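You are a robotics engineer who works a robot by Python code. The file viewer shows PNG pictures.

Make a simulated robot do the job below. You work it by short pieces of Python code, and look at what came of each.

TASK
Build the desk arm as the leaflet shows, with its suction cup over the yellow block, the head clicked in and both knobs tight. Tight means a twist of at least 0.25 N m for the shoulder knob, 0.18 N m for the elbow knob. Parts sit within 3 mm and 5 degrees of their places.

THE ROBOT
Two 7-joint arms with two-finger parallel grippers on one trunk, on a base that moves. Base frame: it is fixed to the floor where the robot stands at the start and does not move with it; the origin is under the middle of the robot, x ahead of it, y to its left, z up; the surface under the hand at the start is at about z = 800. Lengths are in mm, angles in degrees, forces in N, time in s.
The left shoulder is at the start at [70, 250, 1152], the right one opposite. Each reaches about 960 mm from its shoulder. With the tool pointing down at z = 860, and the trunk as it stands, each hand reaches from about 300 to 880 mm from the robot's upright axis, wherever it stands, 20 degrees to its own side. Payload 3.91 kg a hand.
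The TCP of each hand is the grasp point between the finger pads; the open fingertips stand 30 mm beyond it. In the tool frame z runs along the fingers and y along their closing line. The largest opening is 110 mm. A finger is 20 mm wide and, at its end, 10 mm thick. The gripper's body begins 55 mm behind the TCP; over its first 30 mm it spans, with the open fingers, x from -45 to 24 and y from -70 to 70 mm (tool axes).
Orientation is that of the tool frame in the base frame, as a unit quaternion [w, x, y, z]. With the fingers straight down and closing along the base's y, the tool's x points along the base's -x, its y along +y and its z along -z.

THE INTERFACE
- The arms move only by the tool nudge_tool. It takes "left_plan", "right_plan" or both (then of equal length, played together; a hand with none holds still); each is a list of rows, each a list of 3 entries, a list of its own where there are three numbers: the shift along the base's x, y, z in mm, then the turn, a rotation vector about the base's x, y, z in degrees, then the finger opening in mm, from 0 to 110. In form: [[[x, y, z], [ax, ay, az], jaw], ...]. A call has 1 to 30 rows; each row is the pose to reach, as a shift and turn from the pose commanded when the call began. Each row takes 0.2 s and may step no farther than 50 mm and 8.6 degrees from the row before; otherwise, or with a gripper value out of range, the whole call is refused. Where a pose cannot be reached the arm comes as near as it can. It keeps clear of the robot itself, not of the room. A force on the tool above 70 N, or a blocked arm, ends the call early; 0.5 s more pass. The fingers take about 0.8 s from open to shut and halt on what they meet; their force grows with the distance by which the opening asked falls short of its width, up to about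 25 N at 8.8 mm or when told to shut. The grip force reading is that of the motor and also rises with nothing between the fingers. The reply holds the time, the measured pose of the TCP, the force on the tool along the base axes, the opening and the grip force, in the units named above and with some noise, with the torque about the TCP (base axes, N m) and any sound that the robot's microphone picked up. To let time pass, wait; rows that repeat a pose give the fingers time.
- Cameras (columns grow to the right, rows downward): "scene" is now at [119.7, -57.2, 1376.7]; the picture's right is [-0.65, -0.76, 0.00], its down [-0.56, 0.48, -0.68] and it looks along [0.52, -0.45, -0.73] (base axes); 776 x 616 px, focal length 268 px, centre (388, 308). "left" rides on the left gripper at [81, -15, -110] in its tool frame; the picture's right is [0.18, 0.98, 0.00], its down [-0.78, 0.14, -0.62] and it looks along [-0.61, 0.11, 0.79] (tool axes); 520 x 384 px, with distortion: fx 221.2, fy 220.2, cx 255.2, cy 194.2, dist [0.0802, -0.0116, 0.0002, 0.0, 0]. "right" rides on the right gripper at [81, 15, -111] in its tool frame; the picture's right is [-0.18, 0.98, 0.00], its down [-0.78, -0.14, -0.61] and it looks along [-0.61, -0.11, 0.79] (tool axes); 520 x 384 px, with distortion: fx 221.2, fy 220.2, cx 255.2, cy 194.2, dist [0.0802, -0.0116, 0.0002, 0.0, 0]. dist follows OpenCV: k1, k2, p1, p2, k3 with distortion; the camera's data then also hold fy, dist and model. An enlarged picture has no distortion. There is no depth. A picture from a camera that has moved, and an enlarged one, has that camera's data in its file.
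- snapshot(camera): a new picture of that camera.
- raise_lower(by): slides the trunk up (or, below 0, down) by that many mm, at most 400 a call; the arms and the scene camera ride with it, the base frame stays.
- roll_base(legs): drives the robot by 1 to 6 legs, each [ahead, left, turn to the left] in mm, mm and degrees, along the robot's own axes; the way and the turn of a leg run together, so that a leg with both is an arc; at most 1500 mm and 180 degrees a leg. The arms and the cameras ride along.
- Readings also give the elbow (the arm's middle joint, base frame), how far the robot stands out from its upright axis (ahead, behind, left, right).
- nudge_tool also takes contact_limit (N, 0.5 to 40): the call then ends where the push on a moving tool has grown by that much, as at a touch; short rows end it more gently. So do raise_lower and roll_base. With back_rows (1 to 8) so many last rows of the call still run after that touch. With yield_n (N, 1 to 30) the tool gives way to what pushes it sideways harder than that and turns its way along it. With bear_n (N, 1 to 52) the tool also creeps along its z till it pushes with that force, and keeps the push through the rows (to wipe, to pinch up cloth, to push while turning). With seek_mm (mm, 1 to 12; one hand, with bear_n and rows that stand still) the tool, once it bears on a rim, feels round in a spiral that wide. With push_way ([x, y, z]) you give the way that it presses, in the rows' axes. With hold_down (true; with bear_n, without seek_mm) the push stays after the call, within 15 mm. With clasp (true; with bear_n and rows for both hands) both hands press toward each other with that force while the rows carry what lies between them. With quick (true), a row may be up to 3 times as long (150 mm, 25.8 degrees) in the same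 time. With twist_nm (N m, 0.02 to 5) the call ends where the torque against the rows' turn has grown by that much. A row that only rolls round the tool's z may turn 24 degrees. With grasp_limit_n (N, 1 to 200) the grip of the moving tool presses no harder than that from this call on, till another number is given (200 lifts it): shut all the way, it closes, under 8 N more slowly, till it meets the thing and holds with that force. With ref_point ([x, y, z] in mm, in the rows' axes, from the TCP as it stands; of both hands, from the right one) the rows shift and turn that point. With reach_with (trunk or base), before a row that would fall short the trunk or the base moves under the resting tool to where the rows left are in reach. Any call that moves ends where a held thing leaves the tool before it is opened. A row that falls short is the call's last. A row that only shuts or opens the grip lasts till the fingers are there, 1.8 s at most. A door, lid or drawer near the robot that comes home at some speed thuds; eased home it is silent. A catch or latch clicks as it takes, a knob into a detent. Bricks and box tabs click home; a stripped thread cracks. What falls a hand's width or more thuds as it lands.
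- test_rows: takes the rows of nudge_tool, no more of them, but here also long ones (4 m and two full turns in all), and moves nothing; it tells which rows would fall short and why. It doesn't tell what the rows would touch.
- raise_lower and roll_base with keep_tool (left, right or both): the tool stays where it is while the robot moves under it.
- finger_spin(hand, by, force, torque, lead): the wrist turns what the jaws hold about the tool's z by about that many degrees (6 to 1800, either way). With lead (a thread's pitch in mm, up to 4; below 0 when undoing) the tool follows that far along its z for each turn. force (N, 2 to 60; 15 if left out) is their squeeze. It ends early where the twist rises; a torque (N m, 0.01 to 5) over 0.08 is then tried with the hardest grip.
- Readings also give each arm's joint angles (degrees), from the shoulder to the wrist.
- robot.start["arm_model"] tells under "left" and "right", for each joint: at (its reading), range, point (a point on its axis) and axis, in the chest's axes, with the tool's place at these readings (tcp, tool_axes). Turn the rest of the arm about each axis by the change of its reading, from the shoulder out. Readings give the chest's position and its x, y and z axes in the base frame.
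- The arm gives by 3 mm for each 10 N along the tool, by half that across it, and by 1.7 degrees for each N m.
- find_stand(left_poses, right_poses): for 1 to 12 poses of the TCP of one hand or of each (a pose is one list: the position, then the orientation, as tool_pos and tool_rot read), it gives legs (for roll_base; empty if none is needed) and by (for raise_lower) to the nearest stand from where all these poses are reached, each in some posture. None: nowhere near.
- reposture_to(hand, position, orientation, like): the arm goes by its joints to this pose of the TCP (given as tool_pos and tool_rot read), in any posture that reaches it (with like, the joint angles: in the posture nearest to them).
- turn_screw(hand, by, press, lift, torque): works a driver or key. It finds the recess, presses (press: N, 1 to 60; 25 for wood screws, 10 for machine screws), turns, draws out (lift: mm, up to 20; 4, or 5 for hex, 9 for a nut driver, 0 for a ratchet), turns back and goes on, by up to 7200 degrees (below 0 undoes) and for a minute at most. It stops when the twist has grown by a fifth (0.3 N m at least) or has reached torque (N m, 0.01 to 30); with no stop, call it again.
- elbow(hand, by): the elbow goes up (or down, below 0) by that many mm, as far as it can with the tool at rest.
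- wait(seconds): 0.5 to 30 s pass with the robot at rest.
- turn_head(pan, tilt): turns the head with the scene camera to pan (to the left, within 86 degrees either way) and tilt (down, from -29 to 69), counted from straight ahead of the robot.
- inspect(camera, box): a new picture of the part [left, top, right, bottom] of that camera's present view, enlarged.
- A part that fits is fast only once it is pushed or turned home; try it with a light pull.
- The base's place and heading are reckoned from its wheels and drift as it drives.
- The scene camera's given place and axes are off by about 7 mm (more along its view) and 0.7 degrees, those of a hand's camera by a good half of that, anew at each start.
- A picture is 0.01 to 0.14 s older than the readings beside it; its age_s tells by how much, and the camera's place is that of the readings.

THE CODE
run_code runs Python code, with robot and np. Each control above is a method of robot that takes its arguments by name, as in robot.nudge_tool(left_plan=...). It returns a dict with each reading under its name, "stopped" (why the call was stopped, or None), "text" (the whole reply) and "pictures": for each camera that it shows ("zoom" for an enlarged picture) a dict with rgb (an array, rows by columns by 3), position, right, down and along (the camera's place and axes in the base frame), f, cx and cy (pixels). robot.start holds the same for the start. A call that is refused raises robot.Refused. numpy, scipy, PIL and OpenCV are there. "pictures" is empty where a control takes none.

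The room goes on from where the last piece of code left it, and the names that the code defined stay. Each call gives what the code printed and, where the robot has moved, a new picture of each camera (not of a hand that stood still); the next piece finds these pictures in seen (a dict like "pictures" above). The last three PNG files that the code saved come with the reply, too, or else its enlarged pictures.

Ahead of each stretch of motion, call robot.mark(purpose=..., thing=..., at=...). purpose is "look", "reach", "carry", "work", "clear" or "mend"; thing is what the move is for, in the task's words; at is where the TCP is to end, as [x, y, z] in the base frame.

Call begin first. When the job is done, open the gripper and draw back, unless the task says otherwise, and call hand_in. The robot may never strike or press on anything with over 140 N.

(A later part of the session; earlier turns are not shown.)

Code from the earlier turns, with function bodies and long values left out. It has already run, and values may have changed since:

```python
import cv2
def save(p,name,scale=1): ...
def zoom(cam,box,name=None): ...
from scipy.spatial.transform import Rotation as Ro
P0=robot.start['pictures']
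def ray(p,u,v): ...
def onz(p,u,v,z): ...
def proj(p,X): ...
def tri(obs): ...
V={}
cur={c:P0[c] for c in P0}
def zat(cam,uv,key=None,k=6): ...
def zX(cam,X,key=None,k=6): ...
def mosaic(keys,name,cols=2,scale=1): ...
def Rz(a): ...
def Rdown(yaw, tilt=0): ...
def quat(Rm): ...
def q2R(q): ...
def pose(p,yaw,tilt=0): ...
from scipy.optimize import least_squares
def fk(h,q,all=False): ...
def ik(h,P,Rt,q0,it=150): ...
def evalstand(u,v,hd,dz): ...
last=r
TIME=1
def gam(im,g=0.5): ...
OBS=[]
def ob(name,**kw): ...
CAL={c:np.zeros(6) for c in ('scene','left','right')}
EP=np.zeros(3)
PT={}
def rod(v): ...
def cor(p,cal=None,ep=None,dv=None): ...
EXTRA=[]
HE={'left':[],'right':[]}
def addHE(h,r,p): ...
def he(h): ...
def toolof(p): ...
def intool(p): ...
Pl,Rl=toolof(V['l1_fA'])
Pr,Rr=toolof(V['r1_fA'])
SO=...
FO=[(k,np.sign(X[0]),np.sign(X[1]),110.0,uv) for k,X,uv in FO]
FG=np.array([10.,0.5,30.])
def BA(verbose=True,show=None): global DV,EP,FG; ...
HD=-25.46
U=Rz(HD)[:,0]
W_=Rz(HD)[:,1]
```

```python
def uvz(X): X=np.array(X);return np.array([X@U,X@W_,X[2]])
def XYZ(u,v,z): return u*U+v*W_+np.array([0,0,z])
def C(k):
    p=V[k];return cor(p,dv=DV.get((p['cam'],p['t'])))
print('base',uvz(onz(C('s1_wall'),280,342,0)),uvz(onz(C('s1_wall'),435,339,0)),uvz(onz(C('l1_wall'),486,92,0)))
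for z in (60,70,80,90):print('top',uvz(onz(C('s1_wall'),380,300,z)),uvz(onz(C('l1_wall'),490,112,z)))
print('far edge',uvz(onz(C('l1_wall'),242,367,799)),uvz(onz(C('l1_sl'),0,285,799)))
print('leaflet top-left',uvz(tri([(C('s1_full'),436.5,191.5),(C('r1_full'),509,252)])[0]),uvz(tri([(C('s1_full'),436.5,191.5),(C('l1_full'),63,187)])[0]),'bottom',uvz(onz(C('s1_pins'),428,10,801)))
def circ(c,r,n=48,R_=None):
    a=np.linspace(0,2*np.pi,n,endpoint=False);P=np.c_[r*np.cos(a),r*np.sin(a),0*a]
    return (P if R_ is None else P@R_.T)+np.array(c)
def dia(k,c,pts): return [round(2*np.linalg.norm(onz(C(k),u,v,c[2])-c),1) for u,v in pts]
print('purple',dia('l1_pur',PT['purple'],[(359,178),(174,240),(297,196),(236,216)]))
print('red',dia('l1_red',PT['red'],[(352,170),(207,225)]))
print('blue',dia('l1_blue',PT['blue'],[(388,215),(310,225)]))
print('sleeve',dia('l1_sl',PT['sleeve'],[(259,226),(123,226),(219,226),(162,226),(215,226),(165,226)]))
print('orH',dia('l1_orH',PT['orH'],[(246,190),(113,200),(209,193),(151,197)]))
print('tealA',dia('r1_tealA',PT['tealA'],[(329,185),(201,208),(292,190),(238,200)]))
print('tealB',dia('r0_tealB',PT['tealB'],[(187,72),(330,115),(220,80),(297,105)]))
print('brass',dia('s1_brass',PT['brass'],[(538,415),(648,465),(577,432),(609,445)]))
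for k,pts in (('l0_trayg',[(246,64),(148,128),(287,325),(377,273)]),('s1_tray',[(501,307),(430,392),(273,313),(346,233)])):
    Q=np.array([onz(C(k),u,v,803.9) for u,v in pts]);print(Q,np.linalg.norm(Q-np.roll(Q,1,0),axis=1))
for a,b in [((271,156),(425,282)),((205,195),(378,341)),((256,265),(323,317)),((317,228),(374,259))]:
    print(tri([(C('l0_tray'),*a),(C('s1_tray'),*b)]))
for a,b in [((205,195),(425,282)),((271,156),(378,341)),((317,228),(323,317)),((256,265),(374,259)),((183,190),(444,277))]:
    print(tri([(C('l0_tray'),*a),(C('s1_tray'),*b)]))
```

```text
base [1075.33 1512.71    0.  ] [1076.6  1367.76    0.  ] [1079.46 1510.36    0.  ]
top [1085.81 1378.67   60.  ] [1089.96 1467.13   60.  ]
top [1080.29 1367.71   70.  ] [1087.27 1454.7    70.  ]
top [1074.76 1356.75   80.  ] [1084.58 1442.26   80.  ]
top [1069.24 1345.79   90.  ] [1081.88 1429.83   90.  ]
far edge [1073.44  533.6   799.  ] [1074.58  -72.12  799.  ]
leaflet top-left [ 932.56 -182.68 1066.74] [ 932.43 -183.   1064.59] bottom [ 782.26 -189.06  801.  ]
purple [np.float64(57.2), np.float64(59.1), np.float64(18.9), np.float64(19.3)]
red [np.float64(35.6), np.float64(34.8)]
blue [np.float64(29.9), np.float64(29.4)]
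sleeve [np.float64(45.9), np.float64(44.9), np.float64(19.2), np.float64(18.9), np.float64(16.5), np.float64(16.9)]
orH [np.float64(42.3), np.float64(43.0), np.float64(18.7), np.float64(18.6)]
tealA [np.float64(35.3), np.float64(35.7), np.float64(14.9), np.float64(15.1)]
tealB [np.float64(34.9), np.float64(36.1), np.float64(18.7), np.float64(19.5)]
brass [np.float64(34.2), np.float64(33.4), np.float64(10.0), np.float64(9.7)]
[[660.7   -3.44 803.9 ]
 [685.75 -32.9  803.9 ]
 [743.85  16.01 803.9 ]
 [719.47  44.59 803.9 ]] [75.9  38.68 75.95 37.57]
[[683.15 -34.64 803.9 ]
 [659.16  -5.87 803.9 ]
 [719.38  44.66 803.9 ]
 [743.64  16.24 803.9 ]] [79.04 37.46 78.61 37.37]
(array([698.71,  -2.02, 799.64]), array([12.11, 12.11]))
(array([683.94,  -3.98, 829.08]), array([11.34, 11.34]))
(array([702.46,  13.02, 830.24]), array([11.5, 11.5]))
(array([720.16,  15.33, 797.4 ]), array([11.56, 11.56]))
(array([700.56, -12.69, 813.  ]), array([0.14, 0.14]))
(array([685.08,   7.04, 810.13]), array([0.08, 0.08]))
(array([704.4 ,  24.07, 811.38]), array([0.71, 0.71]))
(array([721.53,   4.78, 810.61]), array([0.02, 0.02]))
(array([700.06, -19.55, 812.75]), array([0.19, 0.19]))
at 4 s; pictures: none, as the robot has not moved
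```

```python
from scipy.spatial.transform import Slerp
CMD={h:[np.array(last[h+'_tool_pos'],float),q2R(last[h+'_tool_rot']),110.0] for h in ('left','right')}
def rv(Ra,Rb): return Ro.from_matrix(Rb@Ra.T).as_rotvec(degrees=True)
def poly(pts,rad):
    pts=[np.array(p,float) for p in pts];out=[pts[0]]
    for a,b,c in zip(pts,pts[1:],pts[2:]):
        la,lc=np.linalg.norm(b-a),np.linalg.norm(c-b)
        p=b+(a-b)/la*min(rad,la*0.5);q=b+(c-b)/lc*min(rad,lc*0.5)
        out+=[(1-t)**2*p+2*t*(1-t)*b+t*t*q for t in np.linspace(0,1,12)]
    out=np.array(out+[pts[-1]]);s=np.r_[0,np.cumsum(np.linalg.norm(np.diff(out,axis=0),axis=1)+1e-9)]
    return out,s
def prof(n,ramp=3):
    v=np.array([min(1,(i+1)/(ramp+0.5),(n-i)/(ramp+1.0)) for i in range(n)]);return np.cumsum(v)/v.sum()
def plan(h,way,Rt=None,jaw=None,v=45,w=7.5,rad=60,n=None,rwin=(0,1),jwin=(0,1)):
    p0,Ra,j0=CMD[h];Rt=Ra if Rt is None else Rt;jaw=j0 if jaw is None else jaw
    way=np.atleast_2d(way);P,s=poly([p0]+list(way),rad);dr=rv(Ra,Rt)
    for m in ([n] if n else range(1,31)):
        f=prof(m);pos=np.c_[[np.interp(f*s[-1],s,P[:,i]) for i in range(3)]].T-p0
        fr=np.clip((f-rwin[0])/(rwin[1]-rwin[0]),0,1);fj=np.clip((f-jwin[0])/(jwin[1]-jwin[0]),0,1)
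        if np.diff(np.r_[0,f]).max()*s[-1]<=v and np.diff(np.r_[0,fr]).max()*np.linalg.norm(dr)<=w:break
    return [[pos[i].round(3).tolist(),(dr*fr[i]).round(3).tolist(),round(float(j0+(jaw-j0)*fj[i]),2)] for i in range(m)]
LOG=[]
def show(r,hs=('left','right')):
    ks=('time','left_','right_','trunk','robot x','stands','chest','head')
    ex=[l for l in r['text'].split('\n') if not l.startswith(ks)]
    print('t',r['time'],'stopped:',r['stopped'],ex,'base',r['robot x, y, heading'],'chest',r['chest position'])
    for h in hs:
        print(' ',h,'pos',np.array(r[h+'_tool_pos']),'uvz',uvz(r[h+'_tool_pos']),'dcmd',np.array(r[h+'_tool_pos'])-CMD[h][0],rv(CMD[h][1],q2R(r[h+'_tool_rot'])),'\n    F',r[h+'_contact_force'],'M',r[h+'_moment'],'w',r[h+'_width'],'g',r[h+'_grasp_force'],'q',r[h+'_joint angles'])
def run(left=None,right=None,**kw):
    global last,TIME
    pl={h:p for h,p in (('left',left),('right',right)) if p}
    r=robot.nudge_tool(**{h+'_plan':p for h,p in pl.items()},**kw);last=r;TIME+=1
    for h,p in pl.items():
        CMD[h]=[CMD[h][0]+p[-1][0],Ro.from_rotvec(p[-1][1],degrees=True).as_matrix()@CMD[h][1],p[-1][2]]
    show(r,pl);LOG.append((TIME,{h:list(CMD[h]) for h in CMD},{k:v for k,v in r.items() if k!='pictures'}))
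    if r['stopped'] or any(k in kw for k in ('bear_n','yield_n','ref_point')):
        for h in pl: sync(h)
    for c,p in r['pictures'].items(): cur[c]=p
    return r
def sync(h): CMD[h][0]=np.array(last[h+'_tool_pos'],float);CMD[h][1]=q2R(last[h+'_tool_rot'])
def test(left=None,right=None):
    print(robot.test_rows(**{h+'_plan':p for h,p in (('left',left),('right',right)) if p})['text'])
def mark(p,t,at): robot.mark(purpose=p,thing=t,at=[round(float(x),1) for x in at])
trc=(PT['th1']+PT['th2'])/2;d=PT['th2']-PT['th1'];tyaw=np.degrees(np.arctan2(d[1],d[0]));print(trc,tyaw)
pl=plan('left',[[*trc[:2],960],[*trc[:2],872]],Rdown(tyaw),60,rwin=(0,.9),jwin=(0,.8),rad=90)
print(len(pl));test(left=pl)
```

```text
[702.81   5.87 803.93] 40.218016248295555
14
every row is in reach
at 4 s; pictures: scene
```

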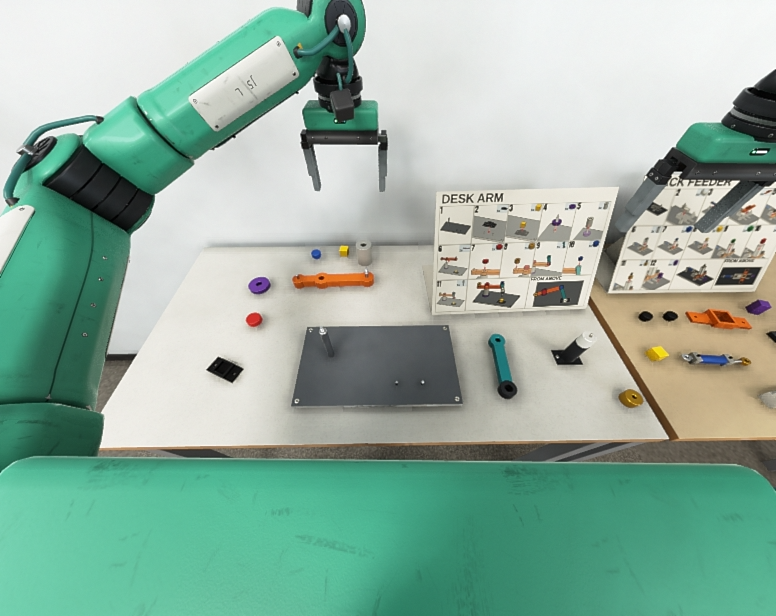

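```python
mark('reach','black tray (nest for the yellow block)',[*trc[:2],833])
r=run(left=pl);print(r['pictures'].keys(),r['left_elbow'])
```

```text
t 7.4 stopped: None ["left joints allow a turn about the tool's z of: [110.0, -230.0]"] base [180.4, -149.5, -27.0] chest [183.3, -152.4, 1150.6]
  left pos [703.5   7.2 874.5] uvz [632.08 308.92 874.5 ] dcmd [0.69 1.33 2.5 ] [-0.21 -0.08  0.02] 
    F [0.0, 0.1, 0.2] M [0.03, 0.0, 0.04] w 61.2 g 0.1 q [82.6, 81.8, -98.0, 131.0, -101.2, 78.9, -62.8]
dict_keys([]) [601.1, 355.4, 1137.9]
at 7 s; pictures: scene, left
```

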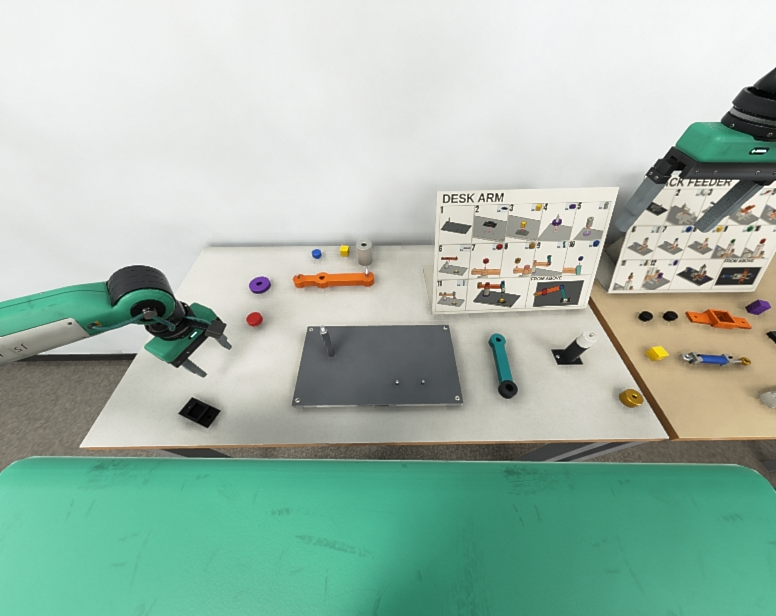

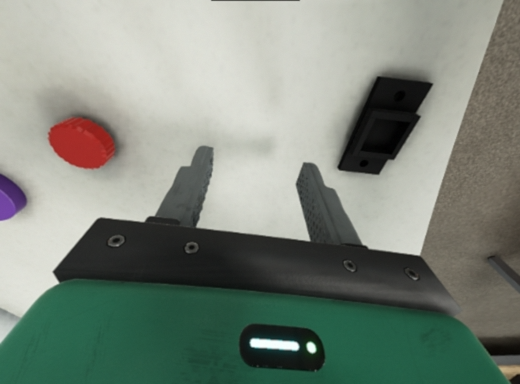

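```python
def snap(*cs):
    for c in cs:
        r=robot.snapshot(camera=c);cur[c]=dict(r['pictures'][c],cam=c,epoch=1,t=TIME);V[f'{c[0]}{TIME}_full']=cur[c]
def zX(cam,X,key=None,k=6):
    return zat(cam,proj(cor(cur[cam]),X),key,k)
snap('scene','left');print(TIME,seen['left']['position'],cur['left']['position'],toolof(cur['left'])[0],rv(CMD['left'][1],toolof(cur['left'])[1]))
zat('left',(385,125),'l2_tray',k=3);zat('left',(83,142),'l2_red',k=4);zat('left',(200,168),'l2_fA');zat('left',(310,185),'l2_fB')
zat('scene',(199,400),'s2_tray');zat('scene',(330,365),'s2_post');zat('scene',(425,365),'s2_pins');zat('scene',(335,270),'s2_far')
V['l2_trayg']=dict(V['l2_tray'],rgb=gam(V['l2_tray']['rgb']))
mosaic(['l2_trayg','l2_red','l2_fA','l2_fB'],'a.png');save(gam(V['s2_tray']['rgb']),'b.png');mosaic(['s2_post','s2_far'],'c.png')
```

```text
2 [651.1 -55.7 984.7] [651.1 -55.7 984.7] [703.6    7.45 873.9 ] [-0.03 -0.07 -0.06]
at 7 s; pictures: a.png, b.png, c.png
```

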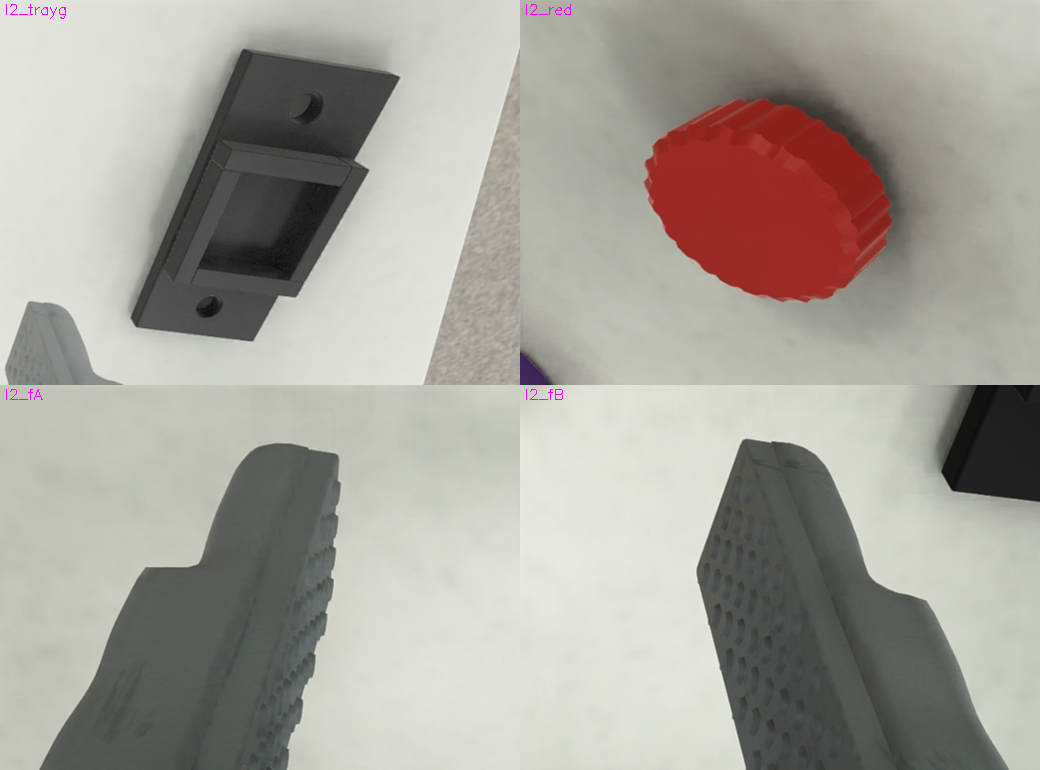

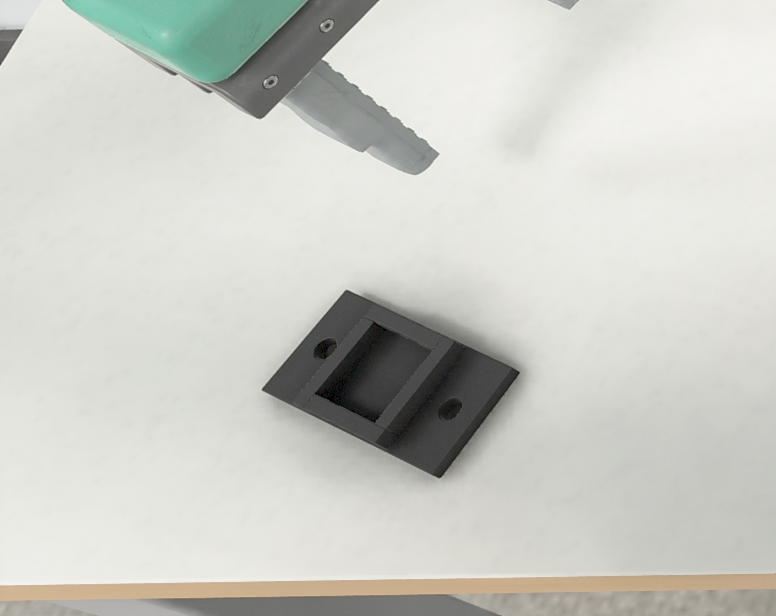

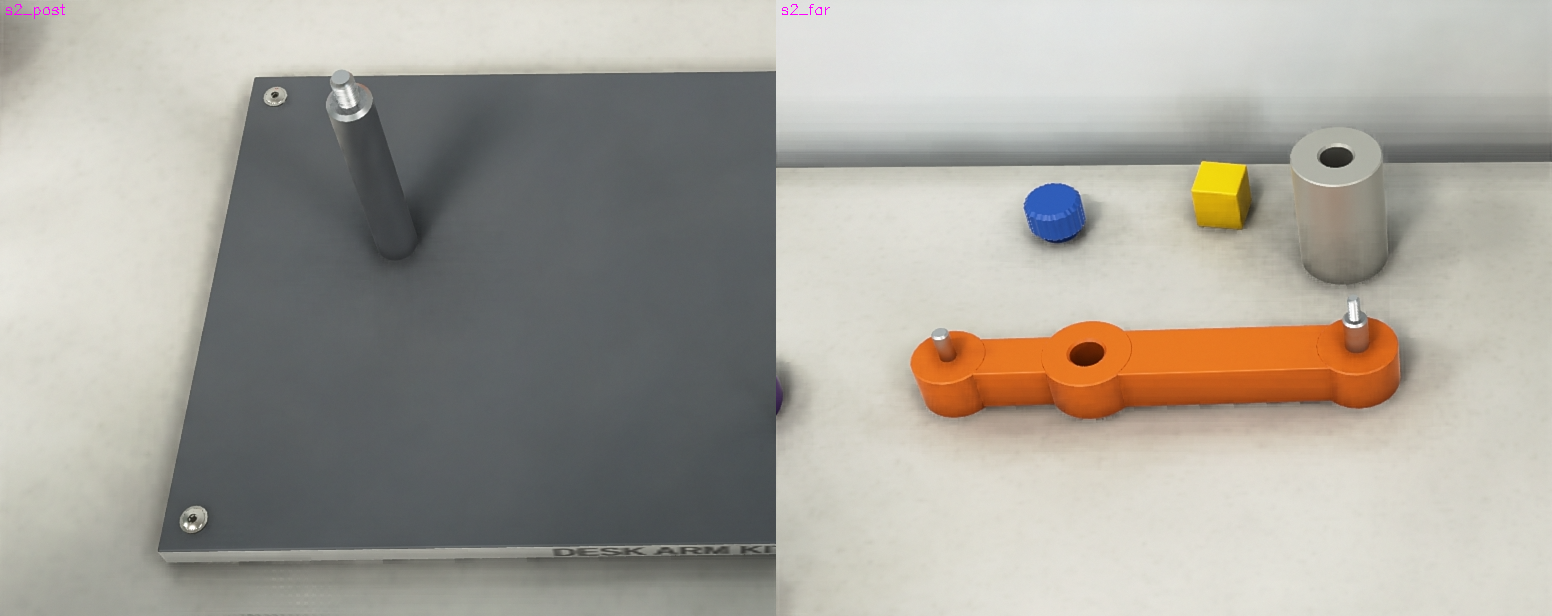

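```python
from scipy.ndimage import map_coordinates,gaussian_filter
def fitc(p,c,r,span=1.5,arc=None,it=3,fixr=False,R_=np.eye(3),draw=None):
    im=gaussian_filter(np.sqrt(p['rgb'].astype(float)),(1,1,0));c=np.array(c,float)
    a=np.linspace(0,2*np.pi,120,endpoint=False) if arc is None else np.radians(np.concatenate([np.linspace(x,y,max(5,int((y-x)/3))) for x,y in np.reshape(arc,(-1,2))]))
    D2=np.c_[np.cos(a),np.sin(a)];D=np.c_[D2,0*a]@R_.T
    for i in range(it):
        s=np.linspace(-span,span,41);Pp=c+(r+s)[None,:,None]*D[:,None,:];uv=proj(p,Pp)-0.5
        ok=(uv[...,0].min(1)>1)&(uv[...,1].min(1)>1)&(uv[...,0].max(1)<im.shape[1]-2)&(uv[...,1].max(1)<im.shape[0]-2)
        I=np.stack([map_coordinates(im[...,k],[uv[...,1],uv[...,0]],order=1,mode='nearest') for k in range(3)],-1)
        G=gaussian_filter(np.linalg.norm(np.gradient(I,axis=1),axis=2),(0,1));e=s[G.argmax(1)];Q=((r+e)[:,None]*D2)[ok]
        f=least_squares(lambda x:np.linalg.norm(Q-x[:2],axis=1)-(r if fixr else x[2]),[0,0,r],loss='cauchy',f_scale=span/6)
        pts=c+np.c_[Q,0*Q[:,0]]@R_.T;c=c+R_@np.r_[f.x[:2],0];r=r if fixr else f.x[2];span=max(span*0.6,0.4)
    if draw is not None:
        for u,v in proj(p,pts)-0.5: cv2.circle(draw,(int(round(u)),int(round(v))),0,(0,255,0),1)
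    return c,r,np.median(abs(f.fun))
def ovl(p,*polys,g=None):
    im=(p['rgb'] if g is None else gam(p['rgb'],g)).copy()
    for P in polys:
        cv2.polylines(im,[np.round((proj(p,np.array(P))-0.5)*16).astype(np.int32)],True,(0,255,0),1,cv2.LINE_AA,4)
    return im
def obc(name,k,r,c=None,**kw):
    p=C(k);im=p['rgb'].copy();c,r,e=fitc(p,PT[name] if c is None else c,r,draw=im,**kw);V[k+'*']=dict(p,rgb=im)
    uv=proj(p,c);OBS[:]=[o for o in OBS if o[:2]!=(name,k)];OBS.append((name,k,*uv));print(name,k,c,'d %.2f e %.2f'%(2*r,e),uv)
obc('red','l2_red',16.5,c=onz(C('l2_red'),227,213,819),span=2)
ob('tA',l2_tray=(246,50),s2_tray=(511,366));ob('tC',l2_tray=(253,341.5),s2_tray=(261,389));ob('tD',l2_tray=(138,326),s2_tray=(346,290))
ob('tg1',l2_tray=(306.5,107.5),s2_tray=(450.5,409));ob('tg2',l2_tray=(209,307),s2_tray=(325,348.5))
ob('tp1',l2_tray=(239,172),s2_tray=(432,351));ob('tp2',l2_tray=(342,186),s2_tray=(376,422));ob('tp3',l2_tray=(289,280),s2_tray=(314,394));ob('tp4',l2_tray=(197,268),s2_tray=(374,322))
ob('sFL',s2_post=(275,95));ob('sNL',s2_post=(193,518.5));ob('post',s2_post=(342,77.5));ob('orH',s2_far=(311,353));ob('sleeve',s2_far=(560.5,156))
FO+=[('l2_fA',1,-1,61.2,(339,69)),('l2_fB',1,1,61.2,(223,53)),('l2_fB',-1,1,61.2,(175.5,188))]
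EXTRA.append(lambda D,cal:np.array([D[a][2]-D['th1'][2] for a in ('tg1','tg2','tC','tD')])/0.4)
BA(False,['tA','tC','tD','tg1','tg2','tp1','tp2','tp3','tp4','red','pin1','pin2','post','sFL','th1']);print(DV)
save(V['l2_red*'],'a.png')
```

```text
red l2_red [808.51 -80.81 819.  ] d 37.83 e 0.25 [234.65 219.16]
scene [  3.65  -1.94 -11.4    0.16  -0.31  -0.43] [1.32 1.33 0.98 0.11 0.11 0.08]
left [-1.37 -1.52  3.26  0.26 -0.01  0.23] [0.36 0.52 1.02 0.16 0.12 0.07]
right [ 1.12 -2.4   0.59  0.11  0.1   0.04] [0.32 0.49 0.94 0.14 0.09 0.08]
ep [ 1.27 -3.2   0.64] fg [ 9.79  0.71 29.94] [0.1  0.29 0.4 ] cost 25.913409271795594
rms 0.4673530151889634 [(('tA', 's2_tray'), [3.7, -0.1])] finger [-0.  -0.2  0.2  1.8 -1.4  0.4 -0.   1.2  0.8  0.4 -0.8 -0.2  0.   0.4  0.  -1.2  0.2 -0.8  0.6 -0.6  0.6 -0.8]
pin1 [ 492.17 -332.77  822.37] uv 587.4 -88.9 [0.7  0.67 1.46]
pin2 [ 468.08 -383.46  822.38] uv 587.5 -145.0 [0.7  0.68 1.47]
post [ 625.68 -227.7   926.97] uv 662.8 63.4 [1.32 0.68 1.86]
red [808.19 -80.94 818.89] uv 764.5 274.3 [1.06 0.73 1.39]
sFL [ 714.06 -203.59  811.98] uv 732.2 123.1 [0.93 0.62 1.39]
tA [607.68  24.3  804.01] uv 538.2 283.2 [0.75 0.86 1.47]
tC [637.56 103.65 805.08] uv 531.1 367.7 [0.8  1.06 1.4 ]
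tD [662.15  75.81 805.28] uv 565.3 353.1 [0.8  1.01 1.42]
tg1 [601.5   45.27 805.05] uv 523.6 299.4 [0.76 0.88 1.38]
tg2 [642.95  83.33 805.15] uv 544.7 351.6 [0.78 1.02 1.4 ]
th1 [680.49 -12.79 805.11] uv 619.9 281.0 [0.84 0.78 1.37]
tp1 [621.63  46.45 811.47] uv 541.3 309.2 [0.74 0.93 1.46]
tp2 [603.6   64.6  813.58] uv 517.2 317.8 [0.76 0.95 1.4 ]
tp3 [623.02  83.11 812.98] uv 526.8 342.9 [0.77 1.01 1.43]
tp4 [640.86  63.68 812.75] uv 551.2 333.0 [0.76 1.01 1.51]
{('left', 0): array([-0.05, -0.09,  0.16,  0.01,  0.01,  0.02]), ('left', 1): array([ 0.  , -0.08, -0.55,  0.02,  0.02,  0.  ]), ('left', 2): array([-0.05, -0.21,  0.23,  0.02, -0.03, -0.  ]), ('right', 0): array([-0.13,  0.24,  0.09, -0.03,  0.01, -0.01]), ('right', 1): array([ 0.15,  0.02, -0.04,  0.02,  0.  ,  0.03]), ('scene', 0): array([ 0.02,  0.23, -0.18, -0.  , -0.01,  0.  ]), ('scene', 1): array([-0.01, -0.1 ,  0.12,  0.  ,  0.  , -0.01]), ('scene', 2): array([ 0.04, -0.15,  0.01,  0.01, -0.  , -0.01])}
at 7 s; pictures: a.png
```

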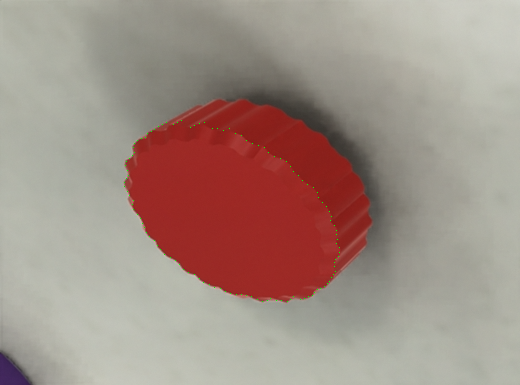

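```python
OBS[:]=[o for o in OBS if o[0]!='tA']
def est(h):
    snap(h);P,Rt=toolof(cur[h]);Pr=np.array(last[h+'_tool_pos']);Rr=q2R(last[h+'_tool_rot'])
    Pm=(P+Pr)/2;Rm=Ro.from_matrix([Rt,Rr]).mean().as_matrix()
    print(' est',h,Pm,'cam-read',P-Pr,'dcmd',Pm-CMD[h][0],rv(CMD[h][1],Rt),rv(CMD[h][1],Rr));return Pm,Rm
CMD['left'][0]=est('left')[0]
trc=(PT['tg1']+PT['tg2'])/2;d=PT['tg2']-PT['tg1'];tyaw=np.degrees(np.arctan2(d[1],d[0]))
pl=plan('left',[[*trc[:2],868],[*trc[:2],834]],Rdown(tyaw),60,v=28,rad=22)
t=robot.test_rows(left_plan=pl)['text'];print(t)
if t.startswith('every'):
    mark('reach','black tray (nest for the yellow block)',[*trc[:2],834])
    r=run(left=pl);est('left')
    zX('left',trc,'l3_tray',k=2.5);save(gam(V['l3_tray']['rgb']),'a.png',2)
```

```text
est left [703.55   7.32 874.2 ] cam-read [ 0.1   0.25 -0.6 ] dcmd [0.74 1.45 2.2 ] [-0.03 -0.07 -0.06] [-0.21 -0.08  0.02]
every row is in reach
t 9.3 stopped: None ["left joints allow a turn about the tool's z of: [110.0, -230.0]"] base [180.4, -149.5, -27.0] chest [183.0, -152.1, 1150.6]
  left pos [621.3  64.5 833.5] uvz [533.24 325.32 833.5 ] dcmd [-0.92  0.2  -0.5 ] [-0.28 -0.23  0.25] 
    F [-0.4, 0.2, -0.1] M [-0.02, -0.01, 0.02] w 61.2 g 0.1 q [73.6, 94.2, -102.7, 141.5, -113.0, 71.3, -59.4]
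 est left [621.86  63.9  833.24] cam-read [ 1.11 -1.21 -0.53] dcmd [-0.37 -0.4  -0.76] [-0.08 -0.09  0.1 ] [-0.28 -0.23  0.25]
at 9 s; pictures: scene, left, a.png
```

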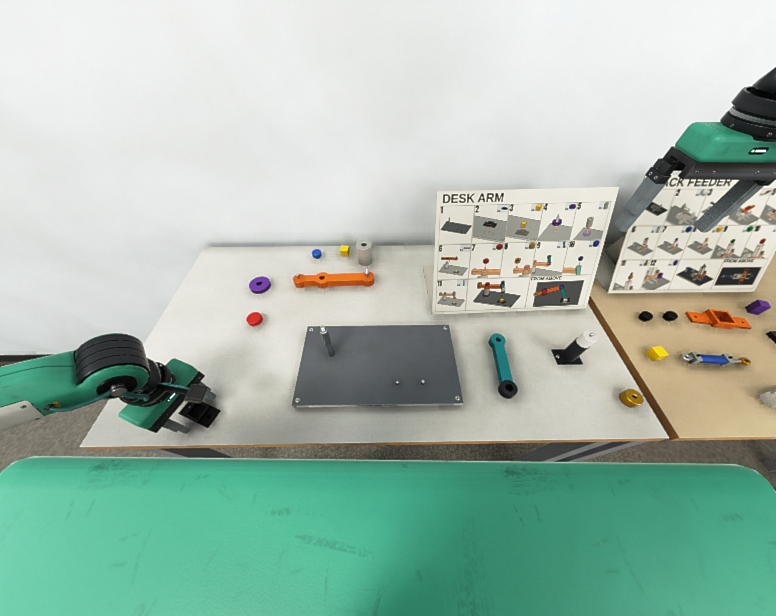

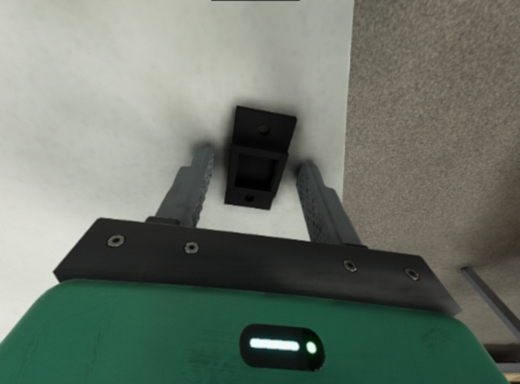

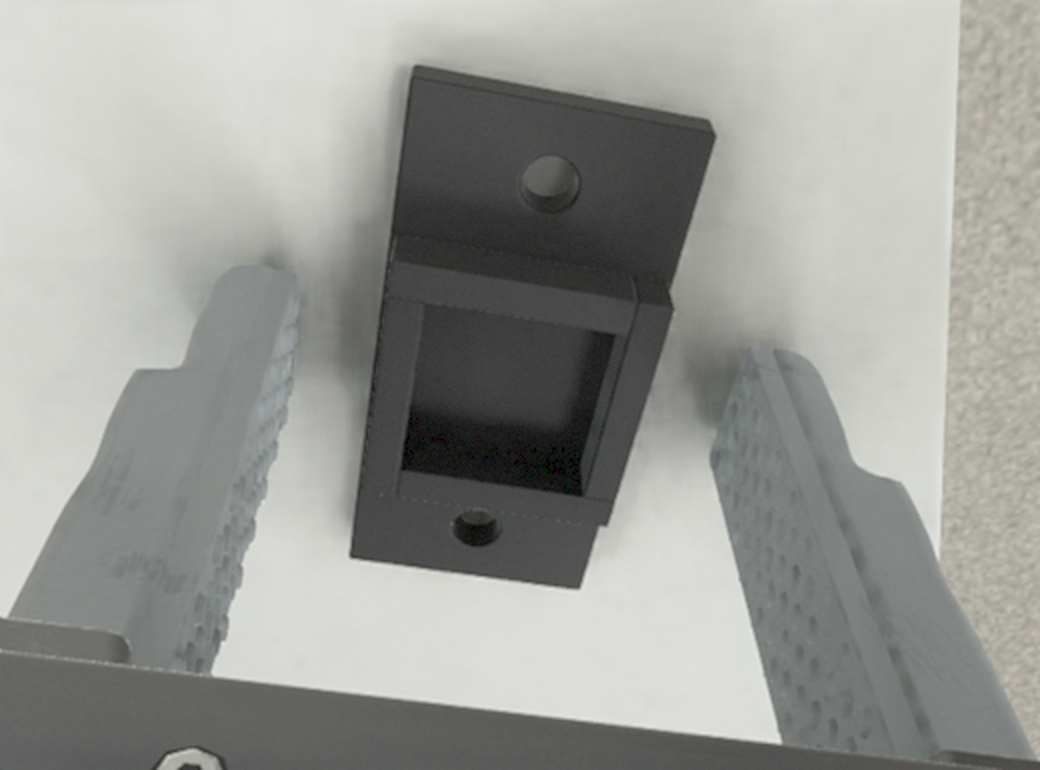

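```python
for n,(u,v) in dict(tg1=(549,184),tg2=(477,527),tC=(579,589),tD=(349,557),tp1=(425,306),tp2=(616,334),tp3=(582,496),tp4=(402,469)).items(): ob(n,l3_tray=(u/2,v/2))
BA(False,['tC','tD','tg1','tg2','tp1','tp2','tp3','tp4','red','pin1','pin2','post','sFL','th1']);print(DV[('left',3)])
def grip(h,jaw,n=1,**kw): return run(**{h:[[[0,0,0],[0,0,0],jaw]]*n},**kw)
grip('left',0,2)
snap('left');zX('left',trc,'l4_tray',k=2.5);save(gam(V['l4_tray']['rgb']),'a.png',2)
pc=(PT['pin1']+PT['pin2'])/2
pl=plan('left',[XYZ(535,325,885),XYZ(618,220,905),XYZ(608,20,905),[*pc[:2],900],[*pc[:2],861]],Rdown(HD+90),v=42,rad=45,rwin=(.08,.9))
test(left=pl)
```

```text
scene [  3.25  -1.53 -10.77   0.22  -0.27  -0.43] [1.31 1.31 0.95 0.11 0.11 0.08]
left [-1.23 -1.65  3.35  0.22 -0.06  0.22] [0.35 0.51 1.02 0.15 0.11 0.07]
right [ 1.24 -2.53  0.73  0.07  0.06  0.04] [0.31 0.48 0.94 0.14 0.09 0.08]
ep [ 1.53 -3.17  0.62] fg [ 9.79  0.67 29.94] [0.1  0.29 0.4 ] cost 29.052919732746517
rms 0.4323235803415079 [] finger [-0.  -0.2  0.2  1.6 -1.4  0.4  0.   1.2  0.6  0.4 -1.  -0.2  0.2  0.4  0.2 -1.2  0.2 -0.8  0.4 -0.6  0.4 -1. ]
pin1 [ 492.6  -333.11  822.22] uv 588.0 -89.0 [0.68 0.64 1.43]
pin2 [ 468.5  -383.78  822.23] uv 588.0 -145.1 [0.68 0.66 1.44]
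post [ 625.92 -228.03  926.91] uv 663.2 63.2 [1.32 0.64 1.84]
red [808.47 -81.73 818.96] uv 765.1 273.8 [1.02 0.68 1.38]
sFL [ 714.43 -204.12  811.86] uv 732.8 122.8 [0.9  0.57 1.35]
tC [638.07 102.91 804.49] uv 531.9 367.2 [0.73 0.93 1.32]
tD [662.79  74.98 804.82] uv 566.2 352.6 [0.76 0.87 1.34]
tg1 [601.96  44.58 804.42] uv 524.3 299.0 [0.66 0.75 1.31]
tg2 [643.42  82.63 804.52] uv 545.4 351.2 [0.72 0.88 1.33]
th1 [681.12 -13.25 804.54] uv 620.7 280.8 [0.81 0.7  1.3 ]
tp1 [622.28  45.64 811.29] uv 542.2 308.7 [0.67 0.78 1.36]
tp2 [604.32  63.41 813.43] uv 518.4 317.0 [0.68 0.85 1.38]
tp3 [623.55  82.36 812.44] uv 527.6 342.4 [0.69 0.88 1.35]
tp4 [641.38  63.12 812.03] uv 552.0 332.7 [0.71 0.85 1.38]
[ 1.    0.5  -0.12 -0.03  0.04  0.02]
t 10.3 stopped: None ["left joints allow a turn about the tool's z of: [110.0, -230.0]"] base [180.4, -149.5, -27.0] chest [182.8, -152.2, 1150.6]
  left pos [620.6  64.2 833.8] uvz [532.73 324.75 833.8 ] dcmd [-1.62 -0.1  -0.2 ] [-0.06 -0.15  0.36] 
    F [-0.2, 0.1, 2.8] M [-0.02, -0.06, -0.01] w 37.0 g 25.5 q [73.6, 94.1, -102.6, 141.6, -113.0, 71.3, -59.3]
every row is in reach
at 10 s; pictures: scene, left, a.png
```

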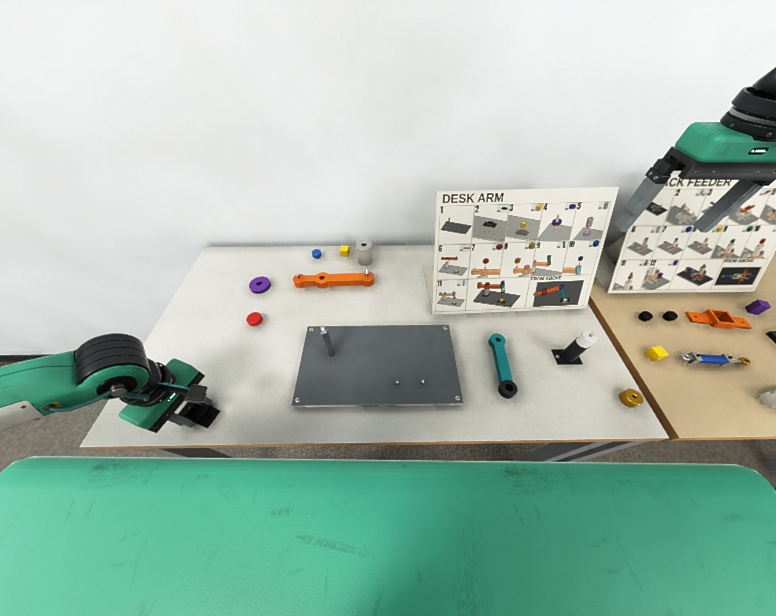

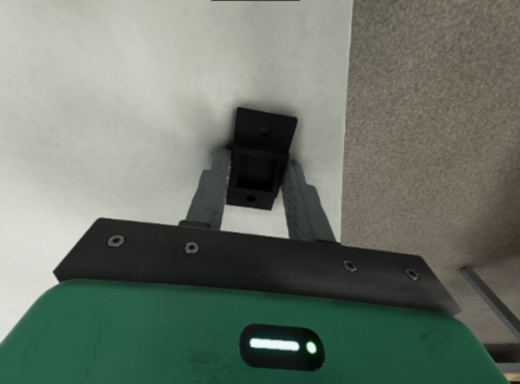

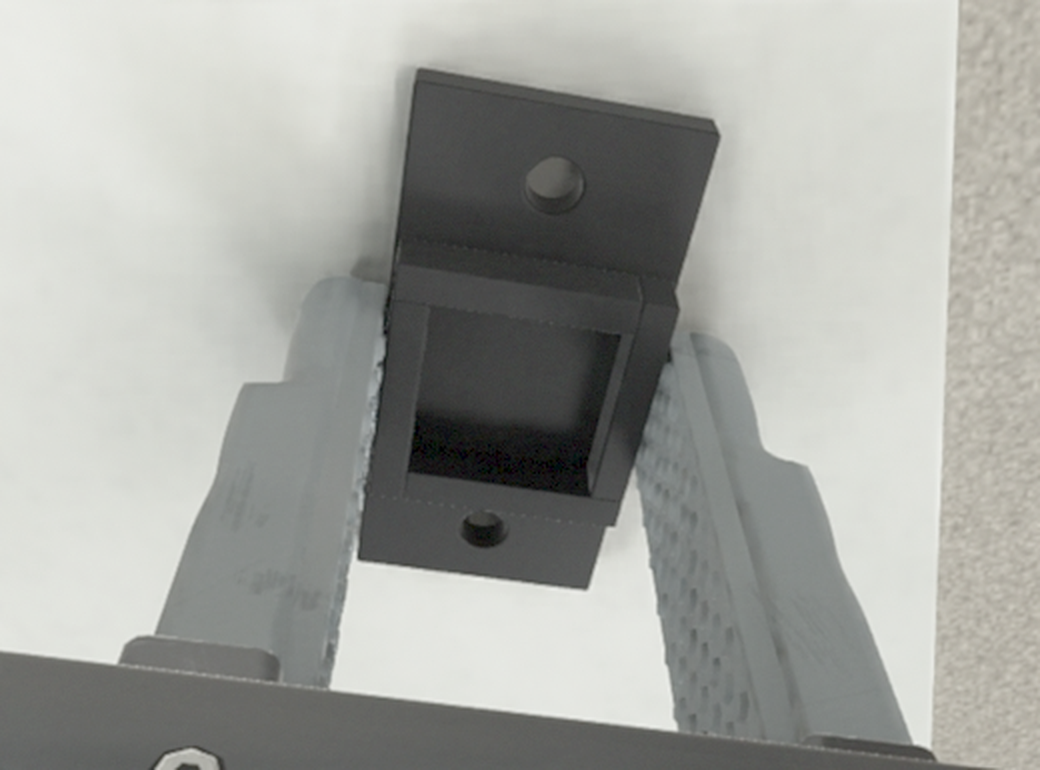

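```python
def T(k): return cor(intool(V[k]))
for z in (28,29,30):
    a=onz(T('l4_tray'),555/2,185/2,z);b=onz(T('l4_tray'),484/2,528/2,z);print(a,b,np.linalg.norm(a-b))
pl=plan('left',[XYZ(535,325,885),XYZ(618,220,905),XYZ(604,10,905),XYZ(589,-70,895),XYZ(588,-101,872)],Rdown(HD+90),v=42,rad=45,rwin=(.08,.9))
mark('carry','black tray onto the two pins of the base plate',[*pc[:2],843])
r=run(left=pl);est('left');snap('scene')
zX('left',CMD['left'][0]-[0,0,30],'l5_tray',k=2.5);zX('left',PT['pin2'],'l5_pin2');zX('left',PT['sNR'],'l5_nr');zX('left',PT['sFR'],'l5_fr');zX('scene',pc,'s5_pins')
for k in ('l5_tray','l5_pin2'):V[k+'g']=dict(V[k],rgb=gam(V[k]['rgb']))
mosaic(['l5_trayg','l5_pin2g','l5_nr','l5_fr'],'a.png');save(gam(V['s5_pins']['rgb'],.7),'b.png')
```

```text
[27.95 -0.12 28.  ] [-27.69   0.12  28.  ] 55.645381902273826
[27.57 -0.01 29.  ] [-28.49   0.24  29.  ] 56.05704740446565
[27.18  0.11 30.  ] [-29.28   0.36  30.  ] 56.46871290665748
t 14.4 stopped: None ["left joints allow a turn about the tool's z of: [190.0, -160.0]"] base [180.4, -149.5, -27.0] chest [183.7, -154.5, 1152.0]
  left pos [ 487.1 -344.   871.3] uvz [ 587.67 -101.2   871.3 ] dcmd [-0.38 -0.04 -0.7 ] [-0.29 -0.18 -0.02] 
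    F [0.2, 0.6, -0.6] M [-0.03, -0.04, 0.02] w 37.0 g 24.8 q [81.1, 13.5, -97.2, 121.7, -102.8, 86.7, 20.5]
 est left [ 487.22 -342.9   870.61] cam-read [ 0.24  2.19 -1.39] dcmd [-0.26  1.06 -1.39] [-0.29 -0.1  -0.11] [-0.29 -0.18 -0.02]
at 14 s; pictures: scene, left, a.png, b.png
```

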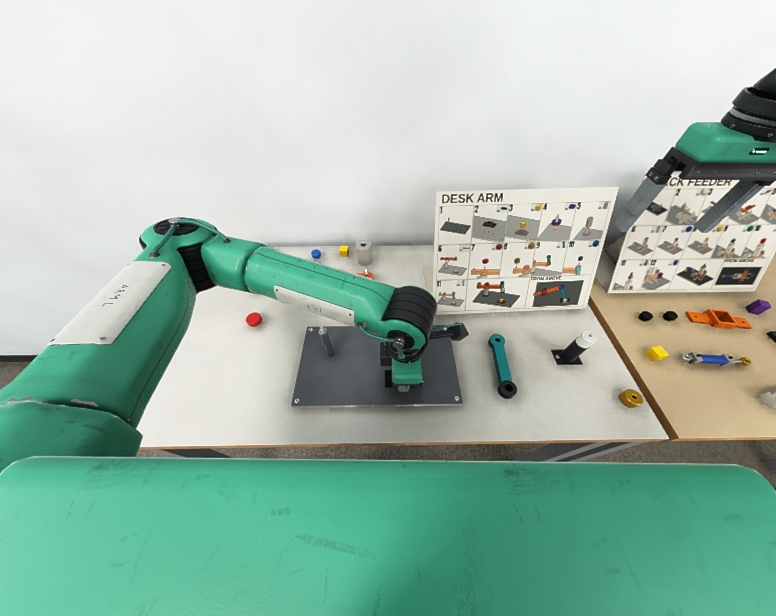

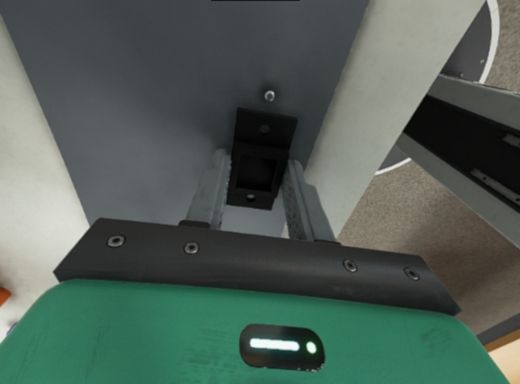

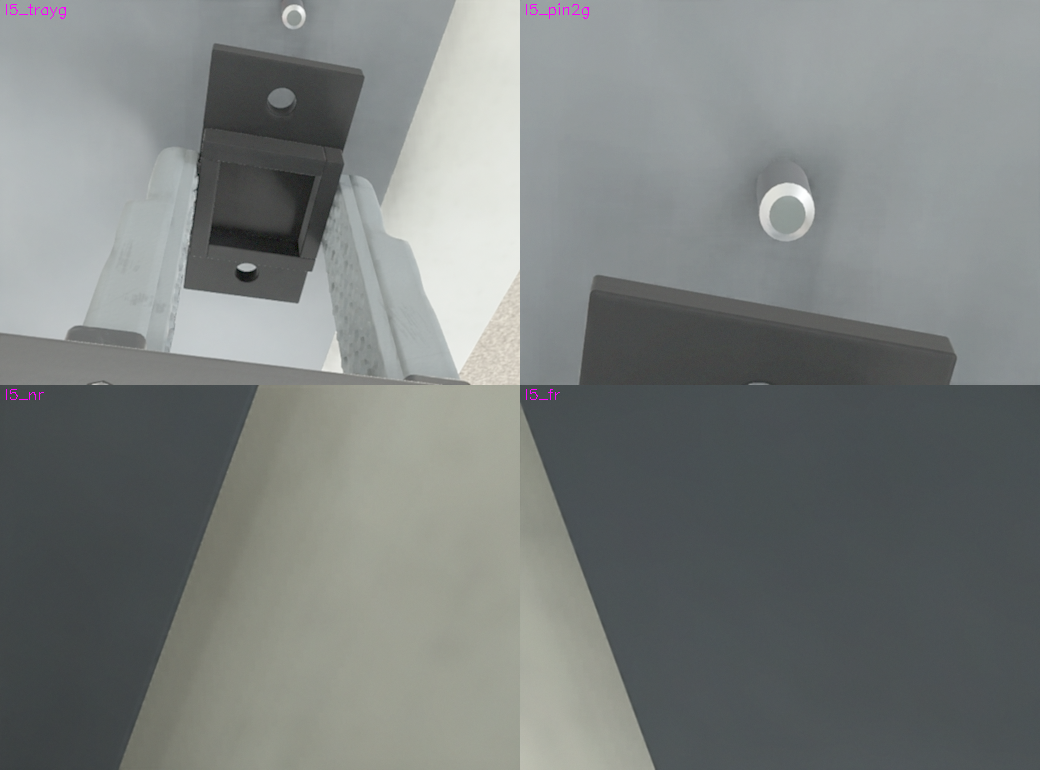

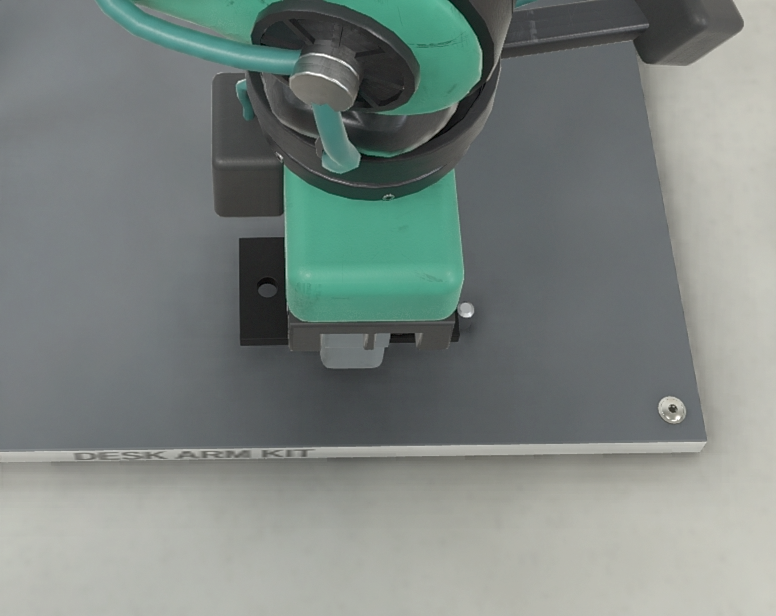

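```python
ob('pin2',l5_pin2=(267.3,215),s5_pins=(467,309.5));ob('sNR',s5_pins=(673,409))
BA(False,['pin1','pin2','post','sFL']);print(DV[('left',5)],DV[('scene',5)])
p=T('l5_tray');h1=fitc(p,[27.6,0,29],3.6,span=.8);h2=fitc(p,[-28.5,.2,29],3.6,span=.8);print(h1,h2)
for z in (47.8,48.8,49.8): print(fitc(T('l5_pin2'),onz(T('l5_pin2'),267.3,212,z+1),3,span=.5),onz(T('l5_pin2'),267.3,215,z))
# plate edge direction in tool frame
a=onz(T('l5_nr'),258,0,61);b=onz(T('l5_nr'),118,385,61);c=onz(T('l5_tray'),457,0,61);d=onz(T('l5_tray'),321,367,61);print(a,b,c,d)
a=onz(T('l5_fr'),0,17,61);b=onz(T('l5_fr'),136,385,61);print(a,b)
print('scene hole',uvz(onz(C('s5_pins'),267.5,287.5,871-29)),'pin2',uvz(onz(C('s5_pins'),467,309.5,822.2)))
```

```text
scene [  2.35  -1.83 -11.29   0.21  -0.21  -0.41] [1.27 1.28 0.92 0.11 0.11 0.08]
left [-1.14 -1.32  2.3   0.29 -0.09  0.24] [0.35 0.49 0.98 0.15 0.11 0.07]
right [ 1.32 -2.22 -0.18  0.15  0.04  0.06] [0.32 0.47 0.9  0.14 0.09 0.08]
ep [ 2.07 -2.55  0.6 ] fg [ 9.84  0.99 29.96] [0.1  0.28 0.4 ] cost 33.08094158186719
rms 0.4364863044765153 [(('tp2', 'l3_tray'), [2.5, 0.5])] finger [ 0.4  0.2  0.8  2.  -2.   0.2 -0.4  1.   0.6  0.6 -1.   0.2 -0.2  0.  -0.2 -1.2 -1.  -0.8  1.  -0.6  1.2 -0.8]
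pin1 [ 492.04 -332.35  823.97] uv 587.1 -88.6 [0.53 0.59 1.3 ]
pin2 [ 467.89 -382.8   824.03] uv 587.0 -144.5 [0.49 0.57 1.3 ]
post [ 625.35 -227.62  928.17] uv 662.5 63.3 [1.27 0.63 1.8 ]
sFL [ 713.46 -203.9   813.49] uv 731.8 122.6 [0.76 0.56 1.26]
[-0.18 -1.06 -0.36  0.06 -0.01 -0.01] [-0.07 -0.04 -0.02  0.01 -0.01  0.01]
(array([28.09,  0.  , 29.  ]), np.float64(3.2892653268293213), np.float64(0.12875625570923632)) (array([-28.82,   0.41,  29.  ]), np.float64(3.774808652829718), np.float64(0.12001053494543301))
(array([43.54,  0.7 , 48.8 ]), np.float64(3.056568012935866), np.float64(0.01882298732627863)) [43.52  0.69 47.8 ]
(array([43.31,  0.8 , 49.8 ]), np.float64(3.0764997470250988), np.float64(0.0191897521307276)) [43.29  0.79 48.8 ]
(array([43.08,  0.91, 50.8 ]), np.float64(3.0959713560872757), np.float64(0.018944867015938227)) [43.05  0.9  49.8 ]
[97.87 45.81 61.  ] [65.72 45.88 61.  ] [53.1  46.16 61.  ] [-101.92   45.52   61.  ]
[  59.22 -154.62   61.  ] [  27.81 -154.62   61.  ]
scene hole [588.55 -72.48 842.  ] pin2 [ 587.68 -144.8   822.2 ]
at 14 s; pictures: none, as the robot has not moved
```

```python
p0=CMD['left'][0];s=XYZ(-0.7,-16.0,0)
pl=plan('left',[p0+s+[0,0,-6],p0+s+[0,0,-29.5]],Rz(-0.3)@CMD['left'][1],v=5,rad=4)
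r=run(left=pl,contact_limit=7);est('left')
zX('left',CMD['left'][0]-[0,0,30],'l6_tray',k=2.5);save(gam(V['l6_tray']['rgb']),'a.png',2)
```

```text
t 16.6 stopped: stopped in row 8 (left hand): the force on the tool changed by as much as was asked; the commanded pose now lies on the row's line, as far along as the tool got ["left joints allow a turn about the tool's z of: [190.0, -160.0]", "stopped in row 8 (left hand): the force on the tool changed by as much as was asked; the commanded pose now lies on the row's line, as far along as the tool got"] base [180.4, -149.5, -27.0] chest [183.7, -154.4, 1152.0]
  left pos [ 478.  -358.6  857.7] uvz [ 585.73 -118.29  857.7 ] dcmd [-1.97 -0.49 15.2 ] [-0.04 -0.16  0.28] 
    F [0.8, 1.1, -0.1] M [0.04, -0.02, 0.01] w 37.0 g 25.7 q [79.8, 10.8, -98.2, 119.0, -104.1, 86.2, 20.6]
 est left [ 479.02 -358.55  857.35] cam-read [ 2.04  0.1  -0.71] dcmd [ 1.02  0.05 -0.35] [ 0.07 -0.04 -0.17] [0. 0. 0.]
at 17 s; pictures: scene, left, a.png
```

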